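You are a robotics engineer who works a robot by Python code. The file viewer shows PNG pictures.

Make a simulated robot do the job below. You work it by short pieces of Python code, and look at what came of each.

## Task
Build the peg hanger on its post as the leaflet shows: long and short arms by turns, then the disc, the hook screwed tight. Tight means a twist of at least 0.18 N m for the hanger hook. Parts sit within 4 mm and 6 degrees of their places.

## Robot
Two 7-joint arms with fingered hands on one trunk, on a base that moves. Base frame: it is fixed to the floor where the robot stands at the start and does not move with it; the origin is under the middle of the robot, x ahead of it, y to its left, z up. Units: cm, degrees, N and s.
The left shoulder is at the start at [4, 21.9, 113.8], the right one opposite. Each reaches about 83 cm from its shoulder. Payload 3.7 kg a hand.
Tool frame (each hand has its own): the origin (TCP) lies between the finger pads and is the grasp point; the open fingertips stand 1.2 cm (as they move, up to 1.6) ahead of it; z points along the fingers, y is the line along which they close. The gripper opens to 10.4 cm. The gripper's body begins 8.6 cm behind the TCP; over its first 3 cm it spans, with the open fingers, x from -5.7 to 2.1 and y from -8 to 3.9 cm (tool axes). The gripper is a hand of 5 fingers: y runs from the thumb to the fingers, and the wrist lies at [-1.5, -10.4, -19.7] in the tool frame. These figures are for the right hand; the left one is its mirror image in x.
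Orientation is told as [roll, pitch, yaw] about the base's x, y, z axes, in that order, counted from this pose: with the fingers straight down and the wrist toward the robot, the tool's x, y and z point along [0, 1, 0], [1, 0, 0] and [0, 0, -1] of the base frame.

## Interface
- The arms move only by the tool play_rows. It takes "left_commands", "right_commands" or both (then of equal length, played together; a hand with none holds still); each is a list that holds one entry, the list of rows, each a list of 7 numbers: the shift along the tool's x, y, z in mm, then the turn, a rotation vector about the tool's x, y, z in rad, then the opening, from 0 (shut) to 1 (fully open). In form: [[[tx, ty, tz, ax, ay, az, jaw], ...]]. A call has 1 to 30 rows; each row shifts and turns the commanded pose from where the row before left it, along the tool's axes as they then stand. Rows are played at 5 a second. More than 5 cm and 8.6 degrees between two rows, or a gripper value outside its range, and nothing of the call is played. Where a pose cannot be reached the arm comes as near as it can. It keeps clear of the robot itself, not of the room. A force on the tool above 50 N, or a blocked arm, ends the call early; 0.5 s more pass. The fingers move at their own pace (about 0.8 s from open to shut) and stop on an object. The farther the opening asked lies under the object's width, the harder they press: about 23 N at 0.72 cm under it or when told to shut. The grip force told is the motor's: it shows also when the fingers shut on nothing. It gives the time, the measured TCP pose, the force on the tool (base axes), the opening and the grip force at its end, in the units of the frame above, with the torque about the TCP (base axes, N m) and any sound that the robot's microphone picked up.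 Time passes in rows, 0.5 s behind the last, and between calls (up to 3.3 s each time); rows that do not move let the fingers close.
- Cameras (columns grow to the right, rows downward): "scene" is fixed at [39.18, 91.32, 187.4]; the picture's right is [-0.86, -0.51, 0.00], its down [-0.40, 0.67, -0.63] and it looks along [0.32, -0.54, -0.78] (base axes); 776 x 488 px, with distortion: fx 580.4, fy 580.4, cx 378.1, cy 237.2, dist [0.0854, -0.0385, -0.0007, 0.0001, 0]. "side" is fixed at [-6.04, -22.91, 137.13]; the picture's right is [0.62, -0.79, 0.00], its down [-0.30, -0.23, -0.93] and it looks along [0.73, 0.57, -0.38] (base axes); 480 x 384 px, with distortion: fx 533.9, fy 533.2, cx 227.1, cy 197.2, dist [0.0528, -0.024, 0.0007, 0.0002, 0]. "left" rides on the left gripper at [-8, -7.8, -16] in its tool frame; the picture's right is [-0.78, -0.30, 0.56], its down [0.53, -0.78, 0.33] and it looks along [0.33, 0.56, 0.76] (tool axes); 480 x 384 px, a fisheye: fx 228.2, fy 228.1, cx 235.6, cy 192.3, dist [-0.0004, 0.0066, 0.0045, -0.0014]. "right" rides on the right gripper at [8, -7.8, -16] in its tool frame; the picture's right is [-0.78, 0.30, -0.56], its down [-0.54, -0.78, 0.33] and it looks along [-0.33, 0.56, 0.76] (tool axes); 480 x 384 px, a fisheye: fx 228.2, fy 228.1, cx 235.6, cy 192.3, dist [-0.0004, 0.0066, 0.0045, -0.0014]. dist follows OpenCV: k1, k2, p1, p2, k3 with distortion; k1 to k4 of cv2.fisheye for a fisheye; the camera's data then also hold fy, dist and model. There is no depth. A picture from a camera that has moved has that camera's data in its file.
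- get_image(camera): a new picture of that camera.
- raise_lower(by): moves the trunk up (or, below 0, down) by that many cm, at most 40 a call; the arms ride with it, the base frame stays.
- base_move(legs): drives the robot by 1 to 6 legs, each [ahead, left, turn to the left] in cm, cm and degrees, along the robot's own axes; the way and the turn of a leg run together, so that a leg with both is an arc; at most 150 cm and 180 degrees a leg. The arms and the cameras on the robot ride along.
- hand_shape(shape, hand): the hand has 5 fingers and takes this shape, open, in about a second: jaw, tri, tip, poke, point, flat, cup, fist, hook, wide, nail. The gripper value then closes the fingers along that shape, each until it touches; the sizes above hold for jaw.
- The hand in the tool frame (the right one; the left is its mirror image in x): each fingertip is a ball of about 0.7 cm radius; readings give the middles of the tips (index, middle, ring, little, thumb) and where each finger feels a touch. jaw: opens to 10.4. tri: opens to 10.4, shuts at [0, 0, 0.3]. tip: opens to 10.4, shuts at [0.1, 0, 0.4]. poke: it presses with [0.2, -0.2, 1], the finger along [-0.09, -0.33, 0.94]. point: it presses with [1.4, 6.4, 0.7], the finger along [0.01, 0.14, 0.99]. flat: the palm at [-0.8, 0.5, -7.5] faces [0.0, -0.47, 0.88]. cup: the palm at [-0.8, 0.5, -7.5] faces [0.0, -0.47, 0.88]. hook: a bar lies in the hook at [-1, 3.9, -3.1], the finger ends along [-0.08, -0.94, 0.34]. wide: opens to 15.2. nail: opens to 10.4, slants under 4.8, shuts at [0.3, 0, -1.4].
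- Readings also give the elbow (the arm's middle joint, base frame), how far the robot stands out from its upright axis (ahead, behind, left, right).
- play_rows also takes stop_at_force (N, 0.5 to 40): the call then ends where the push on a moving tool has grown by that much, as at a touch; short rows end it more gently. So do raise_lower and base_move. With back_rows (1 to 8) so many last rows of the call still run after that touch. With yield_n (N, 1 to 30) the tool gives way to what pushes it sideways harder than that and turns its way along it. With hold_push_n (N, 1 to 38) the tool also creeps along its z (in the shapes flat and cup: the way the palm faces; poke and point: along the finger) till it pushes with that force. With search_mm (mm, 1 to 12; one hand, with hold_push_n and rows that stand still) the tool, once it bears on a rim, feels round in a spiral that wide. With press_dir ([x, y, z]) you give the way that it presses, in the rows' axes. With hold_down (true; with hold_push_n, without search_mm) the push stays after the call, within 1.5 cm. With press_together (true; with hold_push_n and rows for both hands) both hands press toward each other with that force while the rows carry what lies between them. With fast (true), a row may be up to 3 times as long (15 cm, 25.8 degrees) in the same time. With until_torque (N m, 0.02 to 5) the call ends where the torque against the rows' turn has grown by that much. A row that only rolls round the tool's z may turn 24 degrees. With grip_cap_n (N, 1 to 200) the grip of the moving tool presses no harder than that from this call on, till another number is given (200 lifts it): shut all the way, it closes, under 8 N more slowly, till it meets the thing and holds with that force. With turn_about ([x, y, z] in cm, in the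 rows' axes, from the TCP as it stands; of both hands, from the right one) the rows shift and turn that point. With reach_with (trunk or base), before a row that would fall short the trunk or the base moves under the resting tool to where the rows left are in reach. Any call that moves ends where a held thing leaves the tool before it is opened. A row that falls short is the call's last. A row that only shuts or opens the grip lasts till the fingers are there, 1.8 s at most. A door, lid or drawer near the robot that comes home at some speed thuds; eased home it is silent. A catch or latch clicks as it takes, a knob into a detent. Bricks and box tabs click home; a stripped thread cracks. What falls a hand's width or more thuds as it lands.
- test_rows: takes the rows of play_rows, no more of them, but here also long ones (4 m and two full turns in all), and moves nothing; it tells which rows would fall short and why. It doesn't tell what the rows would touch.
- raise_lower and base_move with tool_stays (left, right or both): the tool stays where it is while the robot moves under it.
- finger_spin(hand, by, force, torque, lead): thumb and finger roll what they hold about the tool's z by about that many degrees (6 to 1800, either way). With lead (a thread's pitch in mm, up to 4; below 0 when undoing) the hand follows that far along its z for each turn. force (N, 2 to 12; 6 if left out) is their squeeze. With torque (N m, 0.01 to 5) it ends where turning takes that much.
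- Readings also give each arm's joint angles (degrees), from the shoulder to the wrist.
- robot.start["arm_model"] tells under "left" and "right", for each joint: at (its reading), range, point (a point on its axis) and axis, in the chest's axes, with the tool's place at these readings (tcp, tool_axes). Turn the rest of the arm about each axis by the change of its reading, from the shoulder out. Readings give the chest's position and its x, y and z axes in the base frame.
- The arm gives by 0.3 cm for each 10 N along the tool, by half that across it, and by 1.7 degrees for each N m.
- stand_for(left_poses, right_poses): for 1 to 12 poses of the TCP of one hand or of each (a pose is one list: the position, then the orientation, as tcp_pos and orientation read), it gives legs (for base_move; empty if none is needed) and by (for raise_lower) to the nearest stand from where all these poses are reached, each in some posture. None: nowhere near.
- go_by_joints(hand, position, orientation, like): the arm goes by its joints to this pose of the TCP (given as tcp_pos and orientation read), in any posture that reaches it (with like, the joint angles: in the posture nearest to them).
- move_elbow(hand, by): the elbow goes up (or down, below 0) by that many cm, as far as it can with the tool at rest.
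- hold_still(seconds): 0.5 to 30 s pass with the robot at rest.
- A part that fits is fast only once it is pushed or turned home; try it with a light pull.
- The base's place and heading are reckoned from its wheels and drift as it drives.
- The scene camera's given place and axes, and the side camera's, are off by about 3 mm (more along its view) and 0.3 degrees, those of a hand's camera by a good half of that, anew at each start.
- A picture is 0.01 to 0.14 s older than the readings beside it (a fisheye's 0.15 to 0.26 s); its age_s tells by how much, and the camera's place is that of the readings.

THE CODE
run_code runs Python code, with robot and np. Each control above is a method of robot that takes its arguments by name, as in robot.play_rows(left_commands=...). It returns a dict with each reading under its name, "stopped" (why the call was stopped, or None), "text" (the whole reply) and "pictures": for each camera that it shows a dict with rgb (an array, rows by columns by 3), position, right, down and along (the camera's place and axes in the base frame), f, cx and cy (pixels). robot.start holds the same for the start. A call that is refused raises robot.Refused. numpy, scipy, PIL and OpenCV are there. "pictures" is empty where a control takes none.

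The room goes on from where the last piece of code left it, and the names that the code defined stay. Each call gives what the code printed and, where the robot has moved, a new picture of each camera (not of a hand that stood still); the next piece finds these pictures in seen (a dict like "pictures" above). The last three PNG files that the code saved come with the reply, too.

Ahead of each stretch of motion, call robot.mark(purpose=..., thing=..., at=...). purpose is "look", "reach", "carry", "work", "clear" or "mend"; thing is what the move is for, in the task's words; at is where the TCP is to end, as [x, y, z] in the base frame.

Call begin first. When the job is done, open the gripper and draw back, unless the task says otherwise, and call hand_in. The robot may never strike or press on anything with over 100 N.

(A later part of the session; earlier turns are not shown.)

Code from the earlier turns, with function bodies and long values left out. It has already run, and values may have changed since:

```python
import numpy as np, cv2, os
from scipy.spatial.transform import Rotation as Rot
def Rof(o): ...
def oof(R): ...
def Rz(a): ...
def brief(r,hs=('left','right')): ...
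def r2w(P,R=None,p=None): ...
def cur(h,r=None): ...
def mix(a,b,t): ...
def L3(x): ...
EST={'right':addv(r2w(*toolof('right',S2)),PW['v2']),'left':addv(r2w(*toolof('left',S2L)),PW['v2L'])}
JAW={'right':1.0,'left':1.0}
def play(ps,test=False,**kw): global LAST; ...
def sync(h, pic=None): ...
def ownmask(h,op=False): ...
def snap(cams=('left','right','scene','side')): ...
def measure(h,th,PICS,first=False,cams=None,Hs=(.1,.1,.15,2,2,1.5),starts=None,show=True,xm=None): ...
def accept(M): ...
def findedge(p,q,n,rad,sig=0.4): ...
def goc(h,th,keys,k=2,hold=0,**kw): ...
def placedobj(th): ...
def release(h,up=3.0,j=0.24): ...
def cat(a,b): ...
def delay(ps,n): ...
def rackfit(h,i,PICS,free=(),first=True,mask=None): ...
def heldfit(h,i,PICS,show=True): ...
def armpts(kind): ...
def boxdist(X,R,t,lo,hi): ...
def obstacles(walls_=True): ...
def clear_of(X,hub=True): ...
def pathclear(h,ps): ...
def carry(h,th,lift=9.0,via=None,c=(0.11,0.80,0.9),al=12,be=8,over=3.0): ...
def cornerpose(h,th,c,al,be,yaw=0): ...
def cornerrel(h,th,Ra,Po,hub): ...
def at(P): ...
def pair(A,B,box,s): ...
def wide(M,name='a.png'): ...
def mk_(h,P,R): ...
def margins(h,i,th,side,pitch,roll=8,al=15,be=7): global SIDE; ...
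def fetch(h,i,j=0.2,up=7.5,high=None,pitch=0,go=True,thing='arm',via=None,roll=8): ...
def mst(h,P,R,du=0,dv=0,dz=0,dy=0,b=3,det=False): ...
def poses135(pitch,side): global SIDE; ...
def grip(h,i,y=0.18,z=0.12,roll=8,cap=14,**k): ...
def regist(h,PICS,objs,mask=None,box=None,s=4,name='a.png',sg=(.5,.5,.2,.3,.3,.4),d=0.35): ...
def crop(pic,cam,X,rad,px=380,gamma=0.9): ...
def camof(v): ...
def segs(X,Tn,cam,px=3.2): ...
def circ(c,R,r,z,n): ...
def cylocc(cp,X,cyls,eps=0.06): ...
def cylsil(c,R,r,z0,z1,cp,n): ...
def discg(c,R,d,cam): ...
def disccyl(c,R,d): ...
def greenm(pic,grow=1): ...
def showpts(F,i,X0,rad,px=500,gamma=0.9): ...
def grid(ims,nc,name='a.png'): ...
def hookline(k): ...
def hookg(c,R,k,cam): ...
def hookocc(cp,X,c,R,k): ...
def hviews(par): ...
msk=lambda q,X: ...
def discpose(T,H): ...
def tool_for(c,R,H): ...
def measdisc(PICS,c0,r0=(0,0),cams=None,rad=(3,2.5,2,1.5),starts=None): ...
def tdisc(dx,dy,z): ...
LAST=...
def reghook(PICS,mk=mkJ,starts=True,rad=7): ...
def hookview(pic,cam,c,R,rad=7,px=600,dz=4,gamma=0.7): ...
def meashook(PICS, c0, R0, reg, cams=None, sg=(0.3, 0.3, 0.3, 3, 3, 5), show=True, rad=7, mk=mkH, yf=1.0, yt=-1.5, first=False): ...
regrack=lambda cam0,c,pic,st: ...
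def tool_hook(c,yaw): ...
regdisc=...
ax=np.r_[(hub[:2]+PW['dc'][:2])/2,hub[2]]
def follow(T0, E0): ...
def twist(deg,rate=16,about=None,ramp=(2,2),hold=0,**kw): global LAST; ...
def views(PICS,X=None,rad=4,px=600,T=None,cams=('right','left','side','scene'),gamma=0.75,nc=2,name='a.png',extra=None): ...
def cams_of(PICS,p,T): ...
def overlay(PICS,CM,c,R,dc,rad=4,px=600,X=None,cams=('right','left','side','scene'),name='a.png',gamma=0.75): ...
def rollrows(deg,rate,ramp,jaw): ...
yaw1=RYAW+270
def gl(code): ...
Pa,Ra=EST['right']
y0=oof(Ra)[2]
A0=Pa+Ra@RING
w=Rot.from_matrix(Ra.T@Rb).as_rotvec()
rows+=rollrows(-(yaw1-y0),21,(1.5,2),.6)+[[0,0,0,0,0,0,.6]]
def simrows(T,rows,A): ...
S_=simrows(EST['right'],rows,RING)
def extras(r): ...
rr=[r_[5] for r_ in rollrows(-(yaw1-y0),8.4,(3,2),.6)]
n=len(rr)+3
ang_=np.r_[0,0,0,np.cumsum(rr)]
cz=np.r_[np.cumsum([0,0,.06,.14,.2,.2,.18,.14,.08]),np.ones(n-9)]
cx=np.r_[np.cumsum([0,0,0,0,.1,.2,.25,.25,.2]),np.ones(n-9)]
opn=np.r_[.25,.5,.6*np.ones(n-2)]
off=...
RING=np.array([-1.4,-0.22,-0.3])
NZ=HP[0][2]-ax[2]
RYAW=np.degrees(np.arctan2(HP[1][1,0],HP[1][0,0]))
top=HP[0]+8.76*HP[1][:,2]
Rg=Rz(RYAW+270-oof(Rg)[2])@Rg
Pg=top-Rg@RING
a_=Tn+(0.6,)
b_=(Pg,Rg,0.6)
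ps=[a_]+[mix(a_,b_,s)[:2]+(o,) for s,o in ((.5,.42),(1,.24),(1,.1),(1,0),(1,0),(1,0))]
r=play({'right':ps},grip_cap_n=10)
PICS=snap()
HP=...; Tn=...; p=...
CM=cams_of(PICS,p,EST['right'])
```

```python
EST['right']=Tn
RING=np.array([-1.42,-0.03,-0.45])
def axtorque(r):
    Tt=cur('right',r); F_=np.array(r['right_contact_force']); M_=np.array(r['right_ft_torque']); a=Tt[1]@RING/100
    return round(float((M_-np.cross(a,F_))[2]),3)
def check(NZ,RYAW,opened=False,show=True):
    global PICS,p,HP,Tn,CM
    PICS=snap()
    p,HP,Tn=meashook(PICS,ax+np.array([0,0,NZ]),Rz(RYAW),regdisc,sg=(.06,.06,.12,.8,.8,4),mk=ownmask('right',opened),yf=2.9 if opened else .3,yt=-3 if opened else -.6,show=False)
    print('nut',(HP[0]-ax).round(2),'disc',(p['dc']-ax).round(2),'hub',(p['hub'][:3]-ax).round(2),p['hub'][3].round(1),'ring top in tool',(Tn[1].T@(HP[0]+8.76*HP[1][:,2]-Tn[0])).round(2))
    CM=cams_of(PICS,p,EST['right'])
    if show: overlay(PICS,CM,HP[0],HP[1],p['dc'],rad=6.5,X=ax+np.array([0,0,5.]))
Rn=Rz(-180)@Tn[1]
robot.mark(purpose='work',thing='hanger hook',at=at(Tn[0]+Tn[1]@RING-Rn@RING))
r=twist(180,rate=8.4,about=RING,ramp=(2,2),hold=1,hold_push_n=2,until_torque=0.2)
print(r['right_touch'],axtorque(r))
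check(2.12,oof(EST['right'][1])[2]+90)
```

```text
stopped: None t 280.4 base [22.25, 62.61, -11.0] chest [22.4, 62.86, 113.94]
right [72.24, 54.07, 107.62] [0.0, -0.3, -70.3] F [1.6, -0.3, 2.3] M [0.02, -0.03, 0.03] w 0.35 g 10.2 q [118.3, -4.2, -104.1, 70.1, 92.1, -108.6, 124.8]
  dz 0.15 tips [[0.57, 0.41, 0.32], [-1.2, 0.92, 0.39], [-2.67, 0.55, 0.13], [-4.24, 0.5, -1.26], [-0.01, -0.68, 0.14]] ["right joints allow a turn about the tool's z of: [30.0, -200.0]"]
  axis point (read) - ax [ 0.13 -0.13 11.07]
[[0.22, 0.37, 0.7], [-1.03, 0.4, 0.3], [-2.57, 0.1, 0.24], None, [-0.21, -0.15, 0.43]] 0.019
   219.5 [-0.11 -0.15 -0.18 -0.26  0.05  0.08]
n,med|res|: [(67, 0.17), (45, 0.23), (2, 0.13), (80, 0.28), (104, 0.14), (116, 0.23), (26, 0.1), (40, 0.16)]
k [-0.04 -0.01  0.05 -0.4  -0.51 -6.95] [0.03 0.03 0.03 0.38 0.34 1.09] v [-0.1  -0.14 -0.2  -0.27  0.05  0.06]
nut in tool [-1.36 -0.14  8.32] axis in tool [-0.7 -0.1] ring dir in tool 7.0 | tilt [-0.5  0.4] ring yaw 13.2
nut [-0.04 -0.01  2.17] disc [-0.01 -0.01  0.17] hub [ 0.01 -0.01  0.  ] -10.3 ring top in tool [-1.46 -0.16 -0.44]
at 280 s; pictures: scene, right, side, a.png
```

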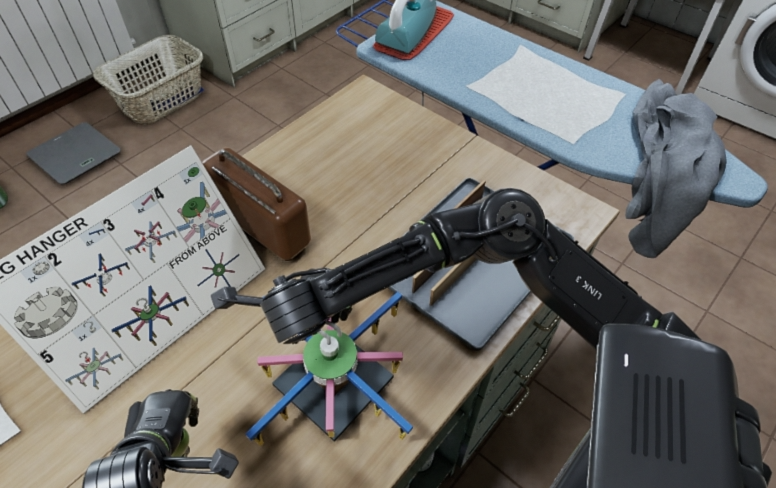

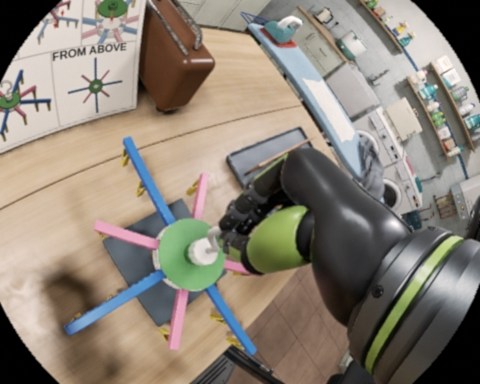

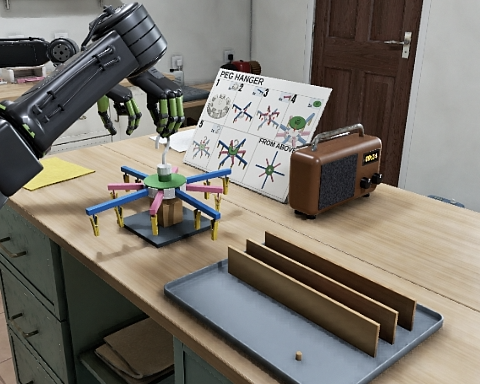

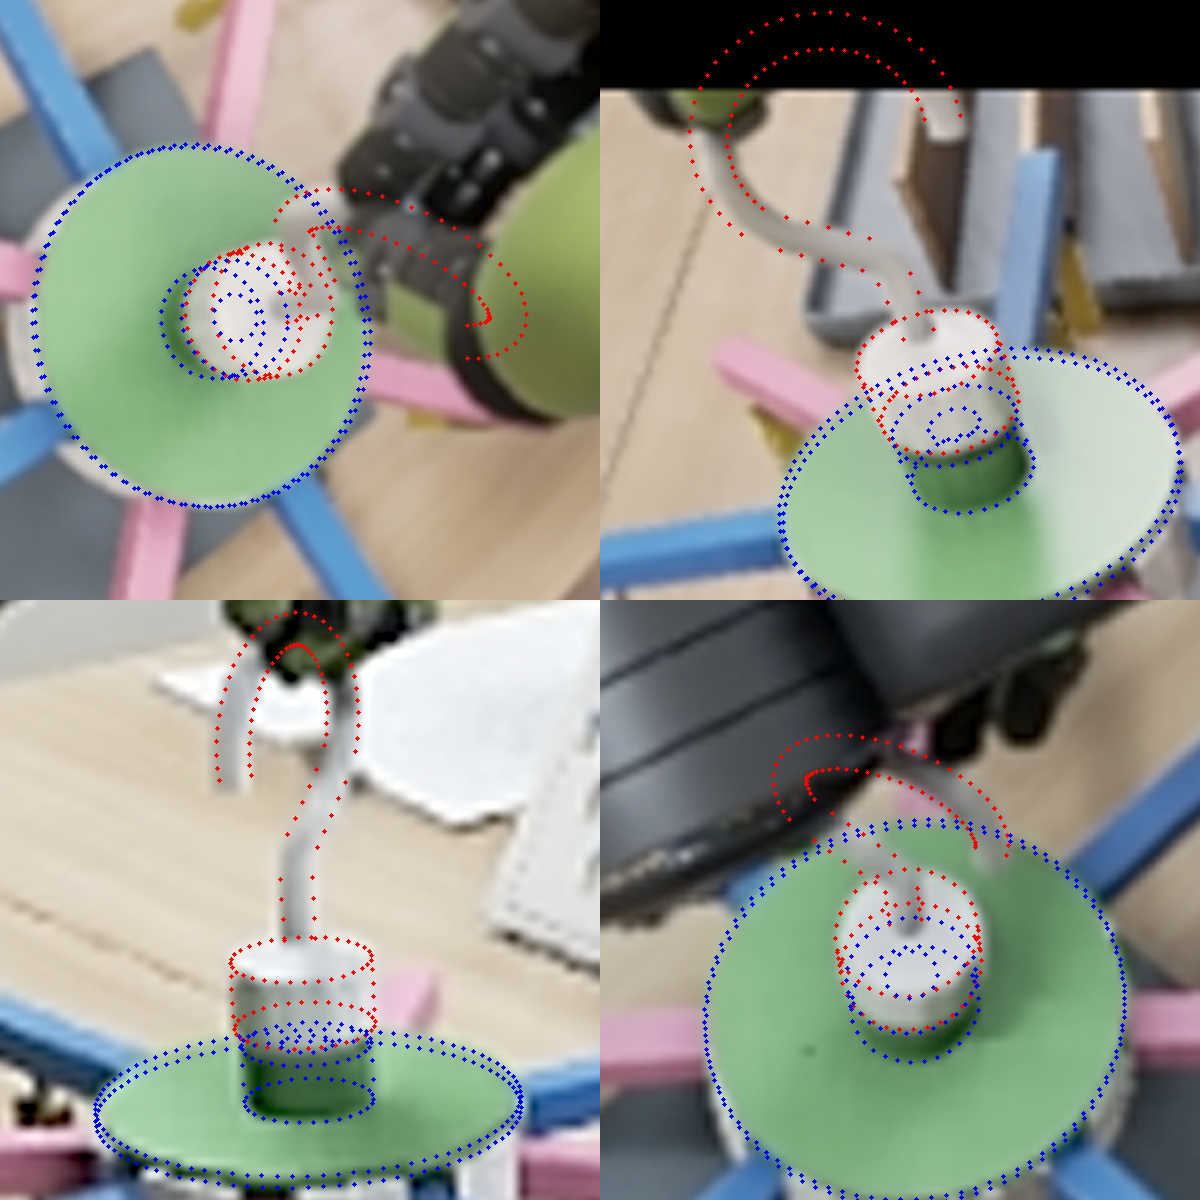

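```python
def ringyaw(): return float(np.degrees(np.arctan2(HP[1][1,0],HP[1][0,0])))
def gripyaw(ry): return (ry+90-20)%180+20     # between 20 and 200
def swingback(nz,ry,dz=0.0):
    global RING
    Pa,Ra=EST['right']; ya=oof(Ra)[2]; yb=gripyaw(ry); top=ax+np.array([0,0,nz+8.76+dz])
    a0=Ra.T@(top-Pa); a1=np.array([-1.42,-0.1,-0.35])
    rr=np.degrees([r_[5] for r_ in rollrows(yb-ya,8.4,(3,2),0)]); ys=np.r_[0,0,np.cumsum(rr)]
    ps=[EST['right']+(JAW['right'],)]
    for k,dy in enumerate(ys):
        s=dy/(yb-ya); Rk=Rz(dy)@Ra; Rk=mix((Pa,Rk,0),(Pa,Rof([0,0,ya+dy]),0),0.5*s)[1]
        o=min([.25,.45,.6][min(k,2)],0.27+0.33*min(1,(yb-ya-dy)/45))
        ps.append((top-Rk@((1-s)*a0+s*a1),Rk,float(o)))
    ps.append(ps[-1]); print('rows',len(ps)-1,'yaw',round(ya,1),'->',round(yb,1))
    robot.mark(purpose='reach',thing='hanger hook',at=at(ps[-1][0]))
    r=play({'right':ps}); sync('right'); return r
EST['right']=Tn
NZ=HP[0][2]-ax[2]; RYAW=ringyaw(); LOG=[(0,2.22),(186,NZ)]
r=swingback(NZ,RYAW)
check(NZ,RYAW,opened=True)
```

```text
rows 27 yaw -69.8 -> 103.2
stopped: None t 287.5 base [22.25, 62.61, -11.0] chest [22.53, 62.75, 114.03]
right [69.52, 53.42, 107.63] [-0.3, -0.8, 102.3] F [0.1, 0.2, -0.7] M [-0.02, 0.0, -0.01] w 2.83 g 0.1 q [94.9, 17.3, -71.2, 68.3, 119.6, -90.3, -56.4]
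  est-read [-0.16  0.12 -0.05] [-0.59 -0.04  0.54]
   ["right joints allow a turn about the tool's z of: [220.0, -40.0]"]
   204.6 [ 0.1   0.12  0.04  0.01 -0.13  0.03]
n,med|res|: [(78, 0.26), (57, 0.26), (10, 0.15), (41, 0.23), (105, 0.16), (74, 0.22), (58, 0.28), (42, 0.19)]
k [-0.01 -0.02 -0.02  0.27 -0.39 -2.12] [0.03 0.03 0.03 0.36 0.37 1.29] v [ 0.09  0.13  0.07 -0.03 -0.15  0.02]
nut in tool [-1.23 -0.31  8.51] axis in tool [0.  0.4] ring dir in tool -178.2 | tilt [-0.4 -0.3] ring yaw 11.1
nut [-0.01 -0.02  2.15] disc [ 0.01 -0.01  0.16] hub [ 0.01 -0.01  0.  ] -10.3 ring top in tool [-1.23 -0.25 -0.25]
at 288 s; pictures: scene, right, side, a.png
```

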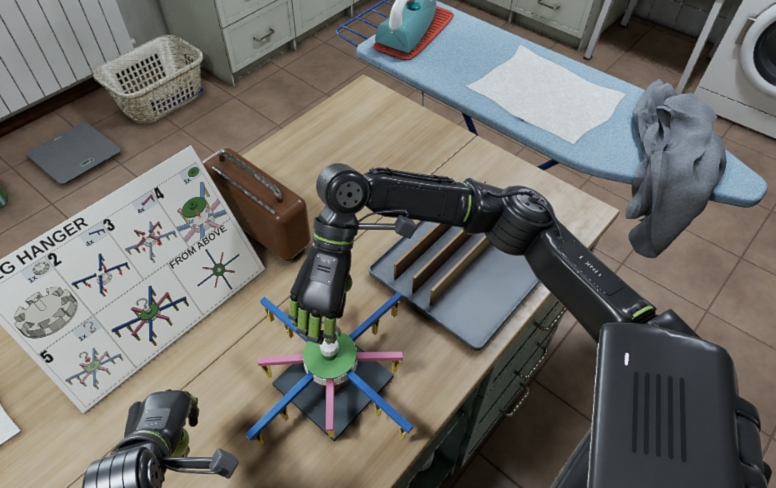

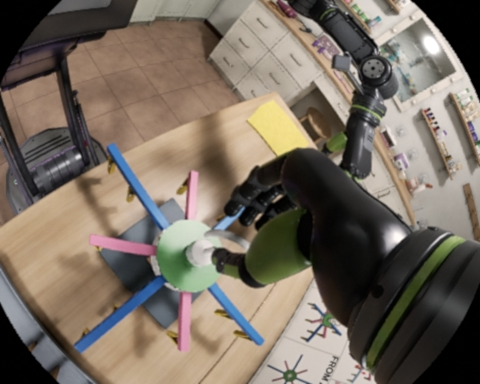

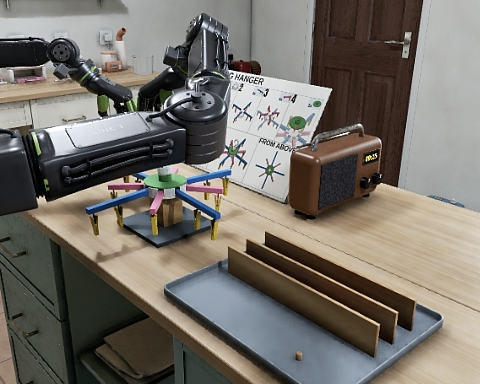

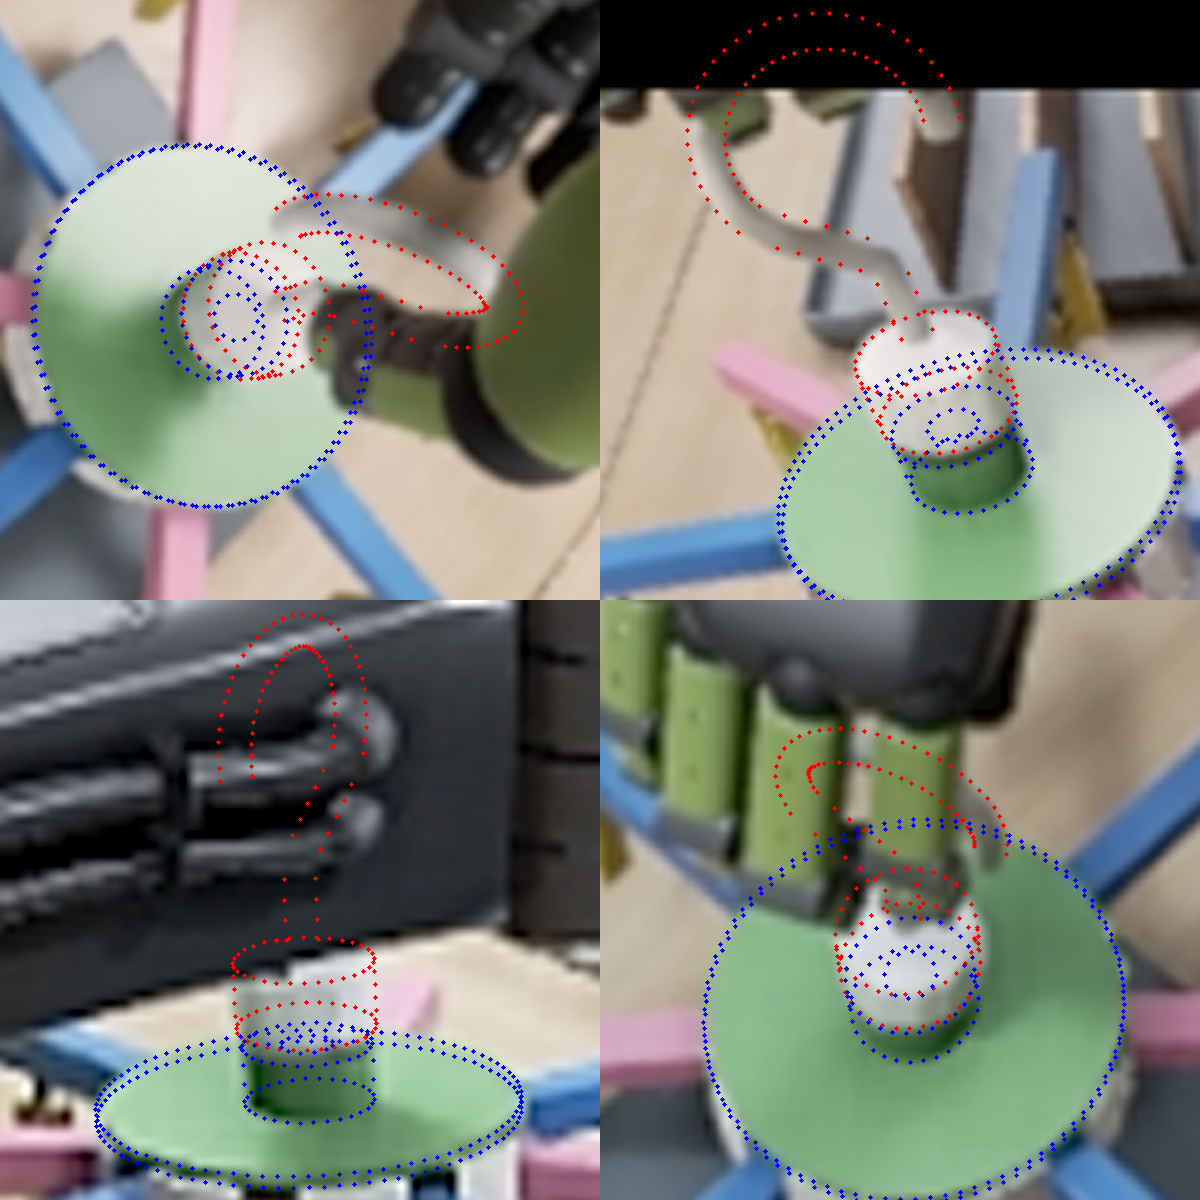

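```python
def closeon(cap=10,a1=np.array([-1.42,-0.12,-0.38]),gain=0.8):
    global RING
    EST['right']=Tn; top=np.r_[ax[:2],HP[0][2]+8.76]; Pa,Ra=Tn; a0=Ra.T@(top-Pa); a=a0+gain*(a1-a0)
    ps=[Tn+(JAW['right'],),(top-Ra@((a0+a)/2),Ra,.13),(top-Ra@a,Ra,0.),(top-Ra@a,Ra,0.)]
    r=play({'right':ps},grip_cap_n=cap); RING=np.array([a1[0],-0.05,a1[2]]); print(r['right_touch']); return r
def stroke(deg,**kw):
    T=EST['right']; Rn=Rz(-deg)@T[1]
    robot.mark(purpose='work',thing='hanger hook',at=at(T[0]+T[1]@RING-Rn@RING))
    k=dict(rate=8.4,ramp=(2,2),hold=1,hold_push_n=2,until_torque=0.2); k.update(kw)
    r=twist(deg,about=RING,**k); print(r['right_touch'],'torque about the hook',axtorque(r),'elbow',r['right_elbow']); return r
print(LAST['right_elbow'])
NZ=HP[0][2]-ax[2]; RYAW=ringyaw()
r=closeon()
if np.linalg.norm(r['right_contact_force'])<5:
    ya=oof(EST['right'][1])[2]
    r=stroke(ya+69)
    RYAW=RYAW-(ya-oof(EST['right'][1])[2])-6
    check(NZ-0.07,RYAW)
```

```text
[50.65, 26.83, 117.41]
stopped: None t 289.8 base [22.25, 62.61, -11.0] chest [22.51, 62.78, 114.03]
right [69.3, 53.27, 107.64] [-0.3, -0.7, 102.3] F [-0.2, 0.6, 0.3] M [-0.02, 0.0, 0.03] w 0.16 g 6.7 q [94.7, 17.6, -71.2, 68.8, 119.5, -90.2, -56.3]
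  est-read [ 0.07  0.32 -0.09] [-0.11 -0.14  0.18]
   ["right joints allow a turn about the tool's z of: [220.0, -40.0]"]
[[0.31, 0.22, 0.6], [-0.98, 0.33, 0.3], [-2.57, 0.0, 0.24], None, [-0.02, -0.32, 0.39]]
stopped: None t 295.1 base [22.25, 62.61, -11.0] chest [22.61, 62.94, 113.91]
right [72.15, 53.99, 107.64] [0.4, 0.3, -69.3] F [1.0, -1.3, 3.3] M [-0.04, 0.03, 0.05] w 0.01 g 9.7 q [110.5, -2.3, -92.2, 71.2, 80.3, -116.3, 124.0]
  dz 0.0 tips [[0.68, 0.35, 0.34], [-1.18, 0.74, 0.39], [-2.83, 0.28, -0.01], [-4.27, 0.36, -1.23], [0.04, -0.7, 0.19]] ["right joints allow a turn about the tool's z of: [30.0, -200.0]"]
  axis point (read) - ax [ 0.04 -0.22 11.01]
[[0.36, 0.39, 0.75], [-1.03, 0.31, 0.39], [-2.5, -0.1, 0.23], None, [-0.21, -0.33, 0.53]] torque about the hook 0.028 elbow [51.47, 38.0, 124.98]
   209.4 [-0.16 -0.21 -0.03 -0.19  0.09  0.03]
n,med|res|: [(77, 0.2), (36, 0.17), (1, 0.04), (85, 0.19), (101, 0.18), (112, 0.23), (23, 0.12), (39, 0.19)]
k [-0.04  0.01  0.02 -0.63 -0.5  -2.37] [0.03 0.03 0.03 0.4  0.37 1.28] v [-0.15 -0.19 -0.04 -0.23  0.09  0.03]
nut in tool [-1.4  -0.12  8.41] axis in tool [-0.1 -1. ] ring dir in tool -169.8 | tilt [-0.5  0.6] ring yaw -168.9
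nut [-0.04  0.01  2.1 ] disc [-0.01 -0.    0.17] hub [ 0.01 -0.01  0.  ] -10.3 ring top in tool [-1.42 -0.27 -0.35]
at 295 s; pictures: scene, right, side, a.png
```

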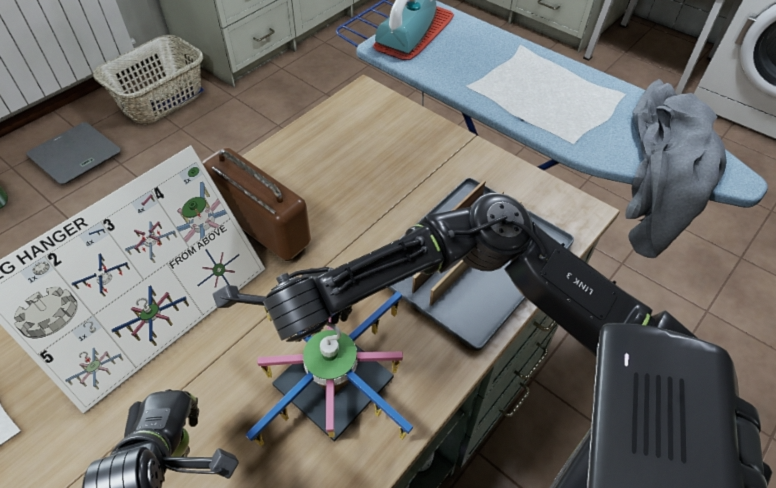

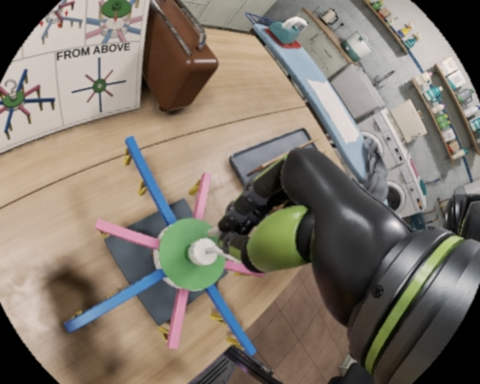

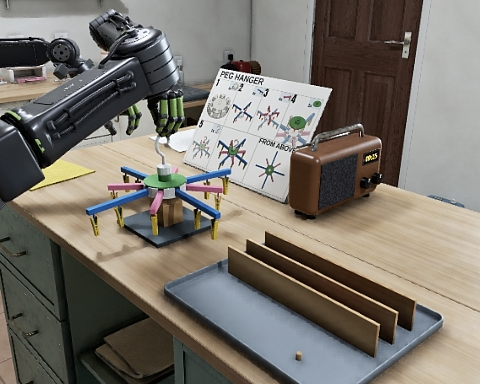

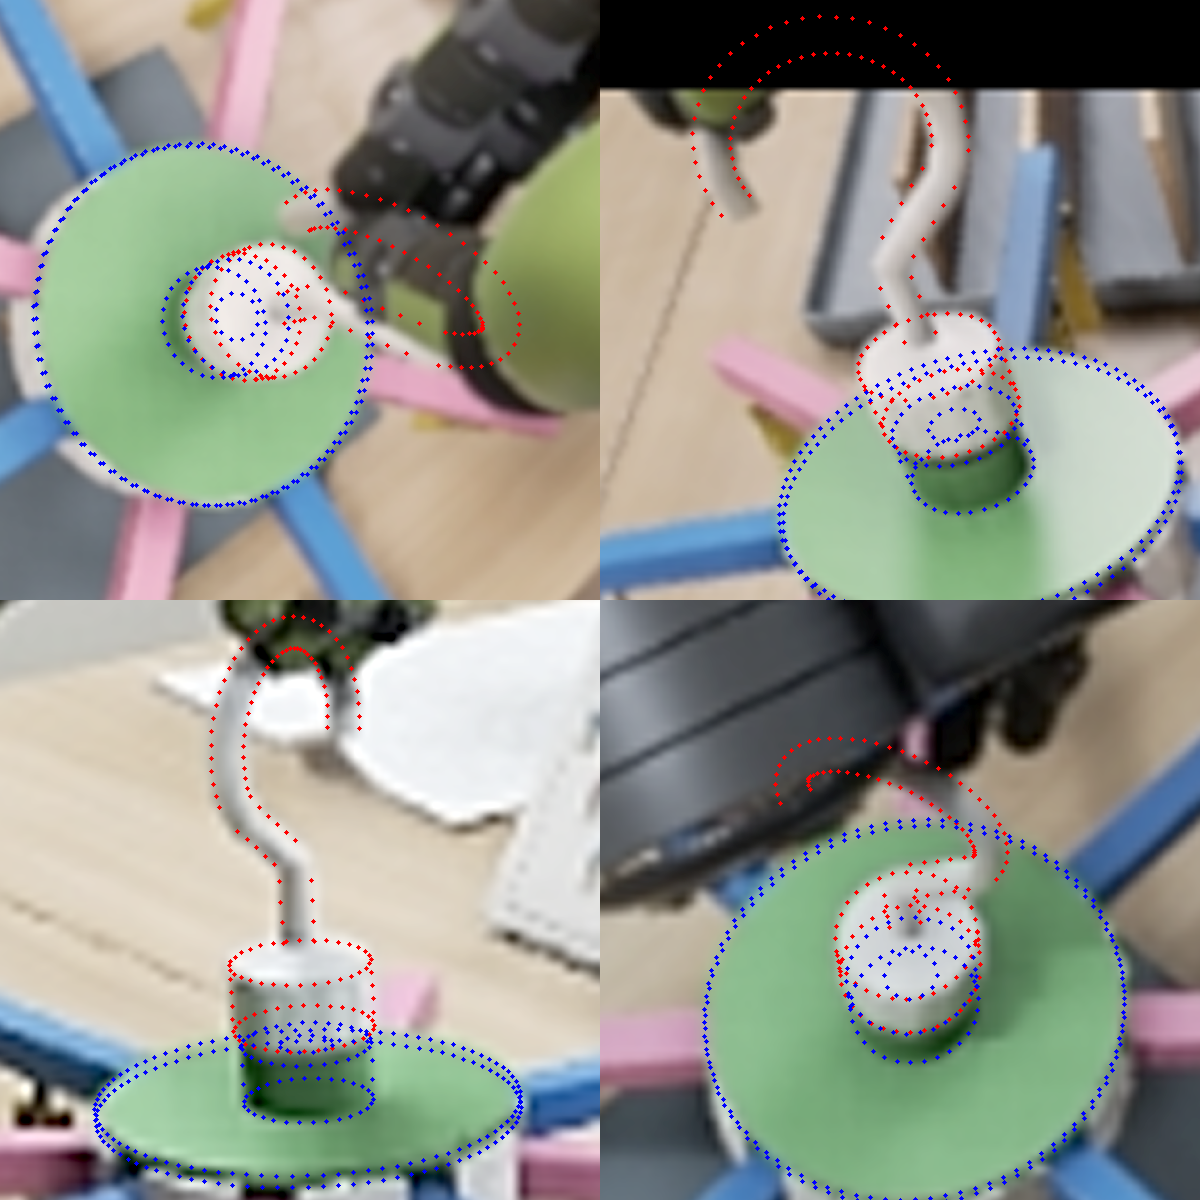

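```python
print([jj['range'] for jj in robot.start['arm_model']['right']['joints']] if 'joints' in robot.start['arm_model']['right'] else robot.start['arm_model']['right'].keys())
def cycle(end=-66,**kw):
    global NZ,RYAW
    EST['right']=Tn; NZ=HP[0][2]-ax[2]; RYAW=ringyaw()
    r=swingback(NZ,RYAW)
    if r['stopped']: return r
    check(NZ,RYAW,opened=True,show=False)
    NZ=HP[0][2]-ax[2]; RYAW=ringyaw(); a=Tn[1].T@(HP[0]+8.76*HP[1][:,2]-Tn[0])
    if np.linalg.norm(a-np.array([-1.42,-.1,-.35]))>0.6 or abs(gripyaw(RYAW)-oof(Tn[1])[2])>8: print('OFF'); return r
    r=closeon()
    if r['stopped'] or np.linalg.norm(r['right_contact_force'])>5: print('FORCE'); return r
    ya=oof(EST['right'][1])[2]
    t=robot.test_rows(right_commands=[rollrows(ya-end,8.4,(2,2),0)],turn_about=[float(x) for x in RING])['text'].split('\n')[0]
    if 'every row' not in t: print(t); return r
    r=stroke(ya-end,**kw)
    dy=ya-oof(EST['right'][1])[2]; RYAW=RYAW-dy-(0 if r['stopped'] else 8)
    check(NZ-0.07*dy/180,RYAW); return r
r=cycle(end=-67)
```

```text
dict_keys(['at', 'range', 'point', 'axis', 'slides', 'tcp', 'tool_axes'])
rows 26 yaw -68.7 -> 101.1
stopped: None t 302.0 base [22.25, 62.61, -11.0] chest [22.52, 62.92, 113.67]
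right [69.35, 53.55, 107.48] [-0.1, -0.2, 100.2] F [0.1, 0.4, -0.5] M [-0.01, 0.02, 0.0] w 2.73 g 0.2 q [95.6, 17.6, -72.2, 69.3, 119.4, -88.9, -54.0]
  est-read [-0.    0.04  0.03] [-0.35  0.1   0.56]
   ["right joints allow a turn about the tool's z of: [220.0, -40.0]"]
   200.7 [ 0.13  0.25 -0.01 -0.06 -0.16  0.04]
n,med|res|: [(66, 0.19), (48, 0.21), (16, 0.14), (41, 0.43), (101, 0.16), (79, 0.3), (58, 0.23), (39, 0.19)]
k [-0.01 -0.   -0.01  0.04 -0.04 -1.73] [0.03 0.03 0.03 0.36 0.38 1.39] v [ 0.1   0.26  0.07 -0.14 -0.19  0.03]
nut in tool [-1.23 -0.32  8.5 ] axis in tool [-0.2 -0.1] ring dir in tool 1.4 | tilt [-0. -0.] ring yaw -170.6
nut [-0.01 -0.    2.08] disc [0.   0.   0.16] hub [ 0.01 -0.01  0.  ] -10.3 ring top in tool [-1.26 -0.34 -0.26]
stopped: None t 303.1 base [22.25, 62.61, -11.0] chest [22.5, 62.95, 113.67]
right [69.29, 53.37, 107.41] [-0.1, -0.2, 100.2] F [-1.8, 0.7, 1.5] M [0.03, 0.0, 0.02] w 0.22 g 1.4 q [95.4, 18.1, -72.1, 69.8, 119.4, -88.9, -53.9]
  est-read [0.08 0.3  0.07] [-0.25 -0.16  0.19]
   ["right joints allow a turn about the tool's z of: [220.0, -40.0]"]
[[0.39, 0.11, 0.69], [-1.1, 0.27, 0.18], None, None, [-0.07, -0.5, 0.46]]
stopped: None t 307.9 base [22.25, 62.61, -11.0] chest [22.54, 62.96, 113.77]
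right [72.18, 53.97, 107.47] [0.5, 0.2, -67.4] F [1.8, -0.6, 2.7] M [0.04, -0.01, 0.05] w 0.07 g 9.7 q [110.7, -1.6, -92.2, 72.6, 80.0, -115.7, 122.7]
  dz 0.06 tips [[0.6, 0.37, 0.3], [-1.14, 0.64, 0.41], [-2.82, 0.19, 0.01], [-4.28, 0.1, -1.28], [-0.02, -0.97, 0.18]] ["right joints allow a turn about the tool's z of: [40.0, -200.0]"]
  axis point (read) - ax [ 0.08 -0.29 10.84]
[[0.34, 0.08, 0.63], [-1.0, 0.12, 0.34], [-2.59, -0.27, 0.22], None, [-0.17, -0.37, 0.38]] torque about the hook 0.033 elbow [51.58, 37.74, 124.83]
   195.7 [-0.22 -0.25 -0.11 -0.18  0.1   0.19]
n,med|res|: [(71, 0.17), (40, 0.22), (0, 0), (74, 0.29), (104, 0.21), (112, 0.33), (17, 0.11), (36, 0.27)]
k [-0.06  0.02  0.03 -1.02 -0.66  1.52] [0.03 0.03 0.03 0.36 0.34 1.04] v [-0.19 -0.2  -0.14 -0.25  0.14  0.14]
nut in tool [-1.39 -0.22  8.36] axis in tool [-0.1 -1.5] ring dir in tool 8.0 | tilt [-0.7  1. ] ring yaw 15.3
nut [-0.06  0.02  2.05] disc [-0.01 -0.01  0.18] hub [ 0.01 -0.01  0.  ] -10.3 ring top in tool [-1.4  -0.45 -0.4 ]
at 308 s; pictures: scene, side, a.png
```

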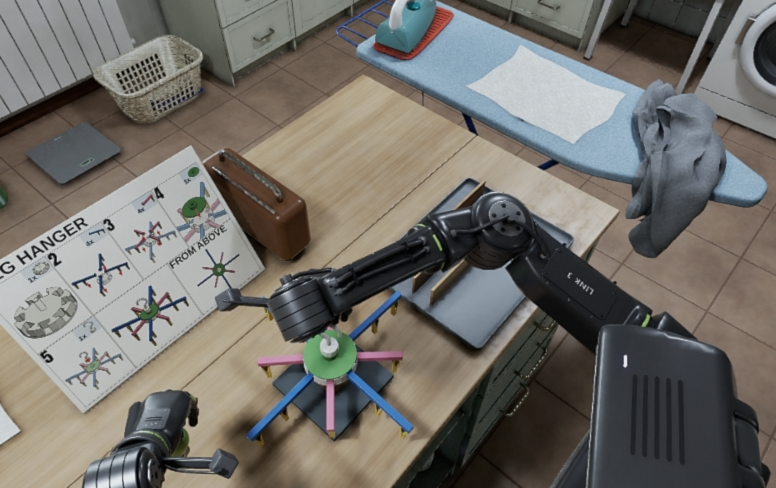

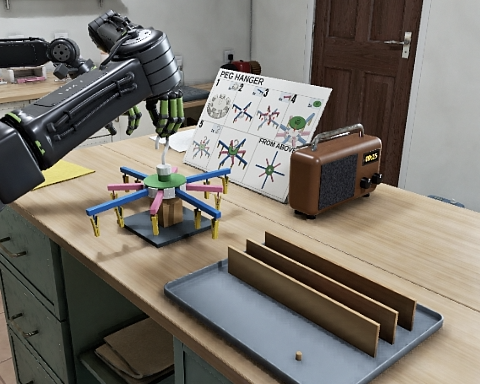

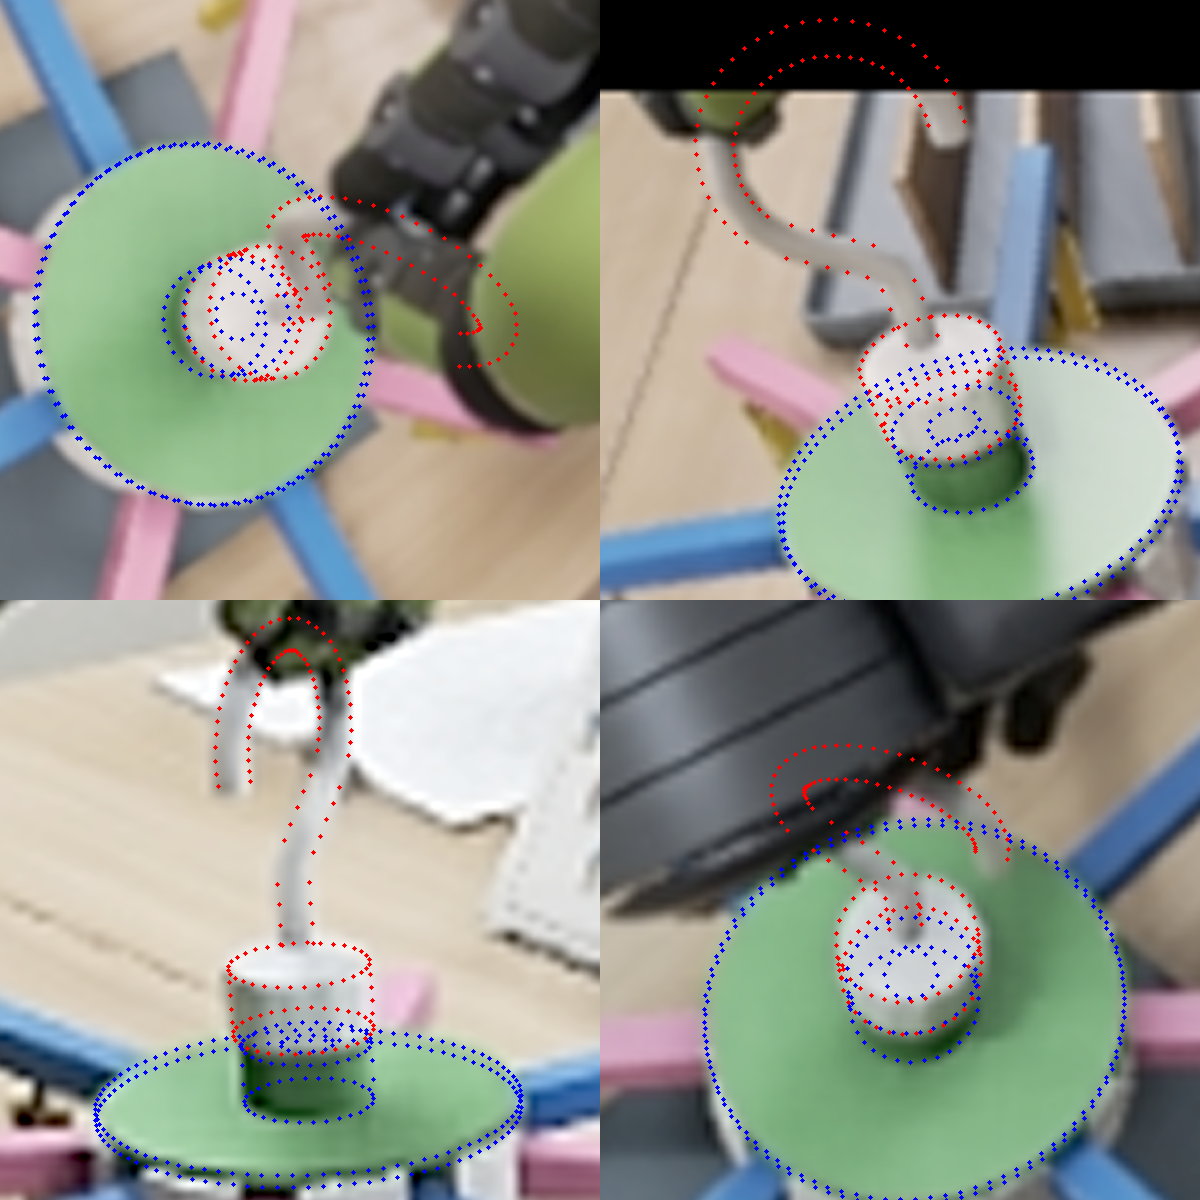

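```python
def regrip(nz,ry,cap=10,a1=np.array([-1.55,-0.17,-0.45])):
    Pa,Ra=EST['right']; ya=oof(Ra)[2]; yb=gripyaw(ry); top=ax+np.array([0,0,nz+8.76])
    a0=Ra.T@(top-Pa)
    rr=np.degrees([r_[5] for r_ in rollrows(yb-ya,8.4,(3,2),0)]); ys=np.r_[0,0,np.cumsum(rr)]
    ps=[EST['right']+(JAW['right'],)]
    for k,dy in enumerate(ys):
        s=dy/(yb-ya); Rk=Rz(dy)@Ra; Rk=mix((Pa,Rk,0),(Pa,Rof([0,0,ya+dy]),0),0.5*s)[1]
        o=min([.25,.45,.6][min(k,2)],0.22+0.38*min(1,(yb-ya-dy)/45))
        ps.append((top-Rk@((1-s)*a0+s*a1),Rk,float(o)))
    ps+=[ps[-1][:2]+(o,) for o in (.1,0.,0.)]; print('rows',len(ps)-1,'yaw',round(ya,1),'->',round(yb,1))
    robot.mark(purpose='reach',thing='hanger hook',at=at(ps[-1][0]))
    r=play({'right':ps},grip_cap_n=cap); sync('right'); print(r['right_touch']); return r
def cycle(end=-68,cap=10,**kw):
    global NZ,RYAW,RING
    EST['right']=Tn; NZ=HP[0][2]-ax[2]; RYAW=ringyaw()-1
    r=regrip(NZ,RYAW,cap)
    if r['stopped']: return r
    check(NZ,RYAW,show=False)
    EST['right']=Tn; NZ=HP[0][2]-ax[2]; RYAW=ringyaw(); a=Tn[1].T@(ax+np.array([0,0,NZ+8.76])-Tn[0]); print('axis in tool',a.round(2))
    if np.linalg.norm(a-np.array([-1.42,-.3,-.35]))>0.5 or np.linalg.norm(r['right_contact_force'])>5: print('OFF'); return r
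    RING=(a+np.array([-1.42,-.3,-.35]))/2; ya=oof(EST['right'][1])[2]
    t=robot.test_rows(right_commands=[rollrows(ya-end,8.4,(2,2),0)],turn_about=[float(x) for x in RING])['text'].split('\n')[0]
    if 'every row' not in t: print(t); return r
    r=stroke(ya-end,**kw)
    dy=ya-oof(EST['right'][1])[2]; RYAW=RYAW-dy-(0 if r['stopped'] else 6)
    check(NZ-0.0625*dy/180,RYAW); return r
r=cycle()
```

```text
rows 28 yaw -66.7 -> 104.3
stopped: None t 316.3 base [22.25, 62.61, -11.0] chest [22.51, 62.83, 113.43]
right [69.39, 53.53, 107.33] [0.1, 0.0, 103.6] F [0.5, -0.9, -0.6] M [0.01, 0.02, 0.04] w 1.08 g 8.5 q [95.0, 16.3, -70.5, 67.3, 119.0, -92.2, -56.9]
  est-read [-0.17  0.02  0.03] [-0.14 -0.05  0.34]
   ["right joints allow a turn about the tool's z of: [220.0, -40.0]"]
[[0.26, 0.26, 0.49], [-1.0, 0.34, 0.2], [-2.63, 0.34, 0.25], None, [-0.14, -0.12, 0.25]]
   202.8 [ 0.13  0.07 -0.03  0.02 -0.17  0.05]
n,med|res|: [(74, 0.24), (39, 0.32), (8, 0.11), (30, 0.43), (101, 0.17), (82, 0.22), (52, 0.16), (39, 0.24)]
k [ 0.    0.04 -0.04 -0.49 -0.53 -0.58] [0.03 0.03 0.03 0.48 0.39 2.2 ] v [ 0.12  0.07 -0.03  0.01 -0.17  0.04]
nut in tool [-1.42 -0.15  8.32] axis in tool [0.3 0.5] ring dir in tool -179.6 | tilt [-0.5  0.5] ring yaw 13.7
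nut [0.   0.04 2.  ] disc [0.01 0.02 0.16] hub [ 0.01 -0.01  0.  ] -10.3 ring top in tool [-1.37 -0.07 -0.43]
axis in tool [-1.41 -0.2  -0.44]
stopped: None t 321.6 base [22.25, 62.61, -11.0] chest [22.48, 62.92, 113.44]
right [72.16, 53.8, 107.52] [0.1, -0.5, -68.7] F [2.6, 0.6, 3.4] M [-0.02, -0.04, 0.0] w 0.24 g 9.9 q [110.9, -2.3, -92.4, 71.2, 80.0, -116.5, 122.9]
  dz 0.19 tips [[0.57, 0.49, 0.27], [-1.1, 0.82, 0.4], [-2.77, 0.65, 0.0], [-4.19, 0.42, -1.16], [0.06, -0.6, 0.23]] ["right joints allow a turn about the tool's z of: [30.0, -200.0]"]
  axis point (read) - ax [-0.02 -0.23 10.91]
[[0.23, 0.4, 0.8], [-1.0, 0.3, 0.25], None, None, [-0.18, -0.2, 0.37]] torque about the hook 0.001 elbow [51.33, 37.99, 124.67]
   201.3 [-0.02  0.15 -0.15 -0.21  0.01  0.06]
n,med|res|: [(73, 0.2), (39, 0.14), (2, 0.38), (78, 0.25), (104, 0.19), (112, 0.26), (12, 0.35), (43, 0.17)]
k [-0.05 -0.03  0.02 -0.09 -0.34 -1.59] [0.03 0.03 0.03 0.4  0.33 1.13] v [-0.01  0.17 -0.2  -0.25  0.01  0.05]
nut in tool [-1.39 -0.3   8.34] axis in tool [-0.4  0.4] ring dir in tool -172.0 | tilt [-0.3  0.1] ring yaw -166.2
nut [-0.05 -0.03  1.97] disc [-0.01 -0.03  0.19] hub [ 0.01 -0.01  0.  ] -10.3 ring top in tool [-1.46 -0.23 -0.41]
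at 322 s; pictures: scene, side, a.png
```

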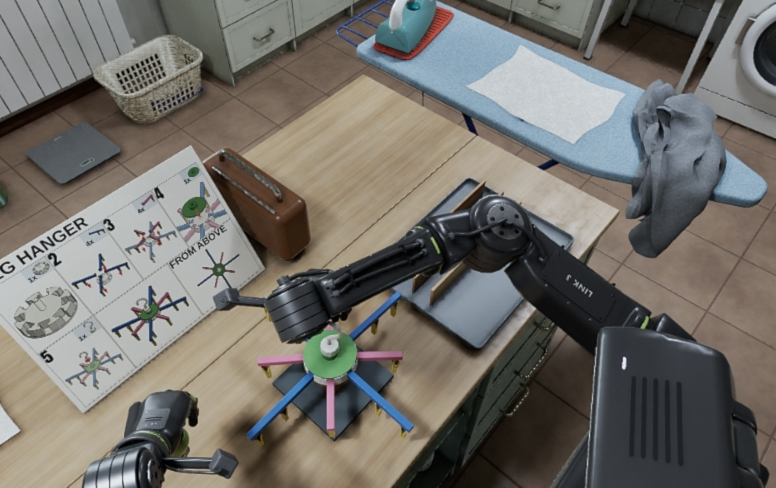

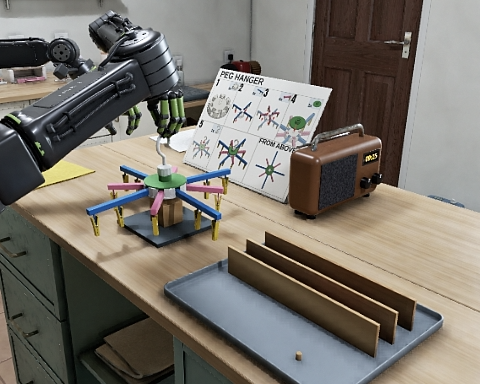

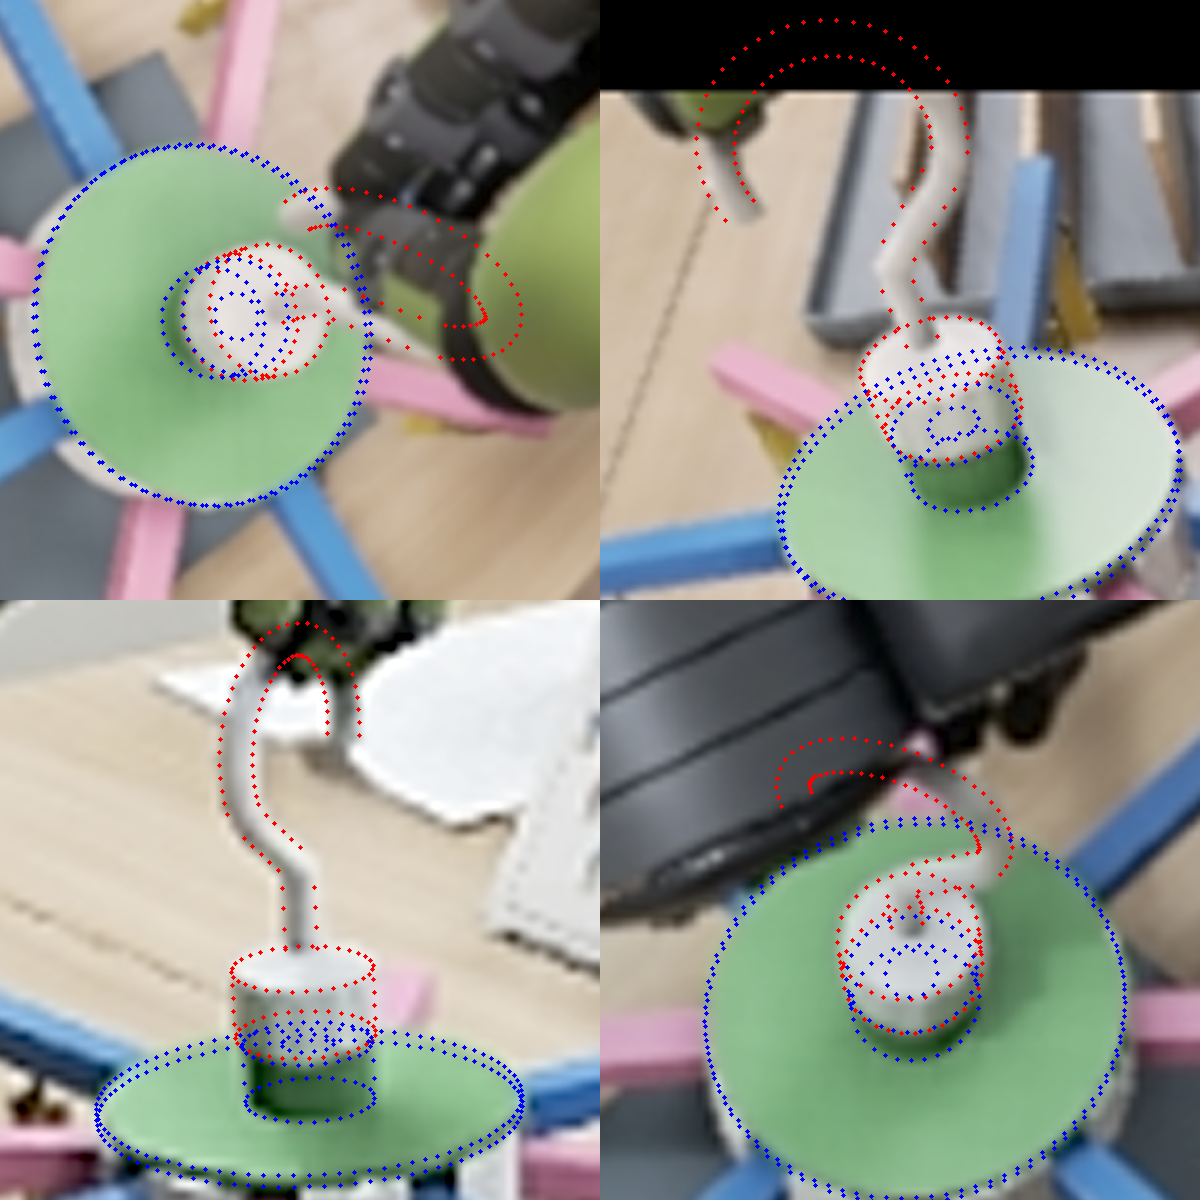

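```python
r=cycle(until_torque=0.14)
```

```text
rows 28 yaw -68.2 -> 102.8
stopped: None t 330.3 base [22.25, 62.62, -11.0] chest [22.53, 62.91, 113.82]
right [69.29, 53.2, 107.37] [-0.1, -0.9, 102.6] F [-0.1, 0.8, -0.8] M [-0.02, 0.01, 0.05] w 0.41 g 8.5 q [94.8, 17.7, -71.4, 68.7, 119.9, -90.3, -56.4]
  est-read [-0.08  0.39 -0.09] [-0.56 -0.11 -0.12]
   ["right joints allow a turn about the tool's z of: [220.0, -40.0]"]
[[0.19, 0.15, 0.63], [-0.99, 0.24, 0.3], [-2.57, 0.0, 0.22], None, [-0.07, -0.37, 0.44]]
   197.1 [ 0.15 -0.02  0.01 -0.16 -0.11  0.01]
n,med|res|: [(72, 0.18), (38, 0.17), (7, 0.25), (24, 0.31), (100, 0.19), (66, 0.31), (58, 0.16), (41, 0.22)]
k [-0.   -0.04 -0.02  0.23 -0.44  0.3 ] [0.03 0.03 0.03 0.48 0.35 1.84] v [ 0.09 -0.05  0.04 -0.15 -0.18 -0.01]
nut in tool [-1.42 -0.23  8.38] axis in tool [0.2 0.4] ring dir in tool -0.2 | tilt [-0.4 -0.2] ring yaw -166.9
nut [-0.   -0.04  1.94] disc [ 0.01 -0.02  0.18] hub [ 0.01 -0.01  0.  ] -10.3 ring top in tool [-1.39 -0.17 -0.38]
axis in tool [-1.47 -0.1  -0.38]
stopped: None t 335.3 base [22.25, 62.61, -11.0] chest [22.45, 62.96, 113.74]
right [72.3, 53.64, 107.42] [0.4, 0.7, -68.4] F [0.5, 1.4, 2.4] M [0.06, -0.05, 0.01] w 0.01 g 9.6 q [110.0, -1.5, -91.5, 71.9, 79.5, -116.3, 122.9]
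  dz 0.05 tips [[0.73, 0.29, 0.21], [-1.2, 0.54, 0.44], [-2.72, 0.11, -0.15], [-4.19, 0.15, -1.18], [0.12, -0.79, 0.26]] ["right joints allow a turn about the tool's z of: [40.0, -200.0]"]
  axis point (read) - ax [ 0.12 -0.46 10.78]
[[0.32, 0.32, 0.92], [-0.97, 0.07, 0.22], [-2.39, -0.26, 0.15], None, [-0.07, -0.25, 0.53]] torque about the hook 0.028 elbow [51.65, 37.28, 124.66]
   210.1 [-0.19 -0.21 -0.07 -0.29  0.    0.22]
n,med|res|: [(66, 0.17), (39, 0.23), (3, 0.67), (77, 0.28), (104, 0.15), (101, 0.29), (19, 0.14), (43, 0.15)]
k [-0.04 -0.01 -0.01 -0.3  -0.01 -7.55] [0.03 0.03 0.03 0.4  0.34 1.21] v [-0.17 -0.16 -0.09 -0.29  0.05  0.14]
nut in tool [-1.37 -0.33  8.41] axis in tool [ 0.2 -1.1] ring dir in tool 13.5 | tilt [0.  0.3] ring yaw 8.6
nut [-0.04 -0.01  1.88] disc [-0.01 -0.01  0.17] hub [ 0.01 -0.01  0.  ] -10.3 ring top in tool [-1.34 -0.5  -0.35]
at 335 s; pictures: scene, side, a.png
```

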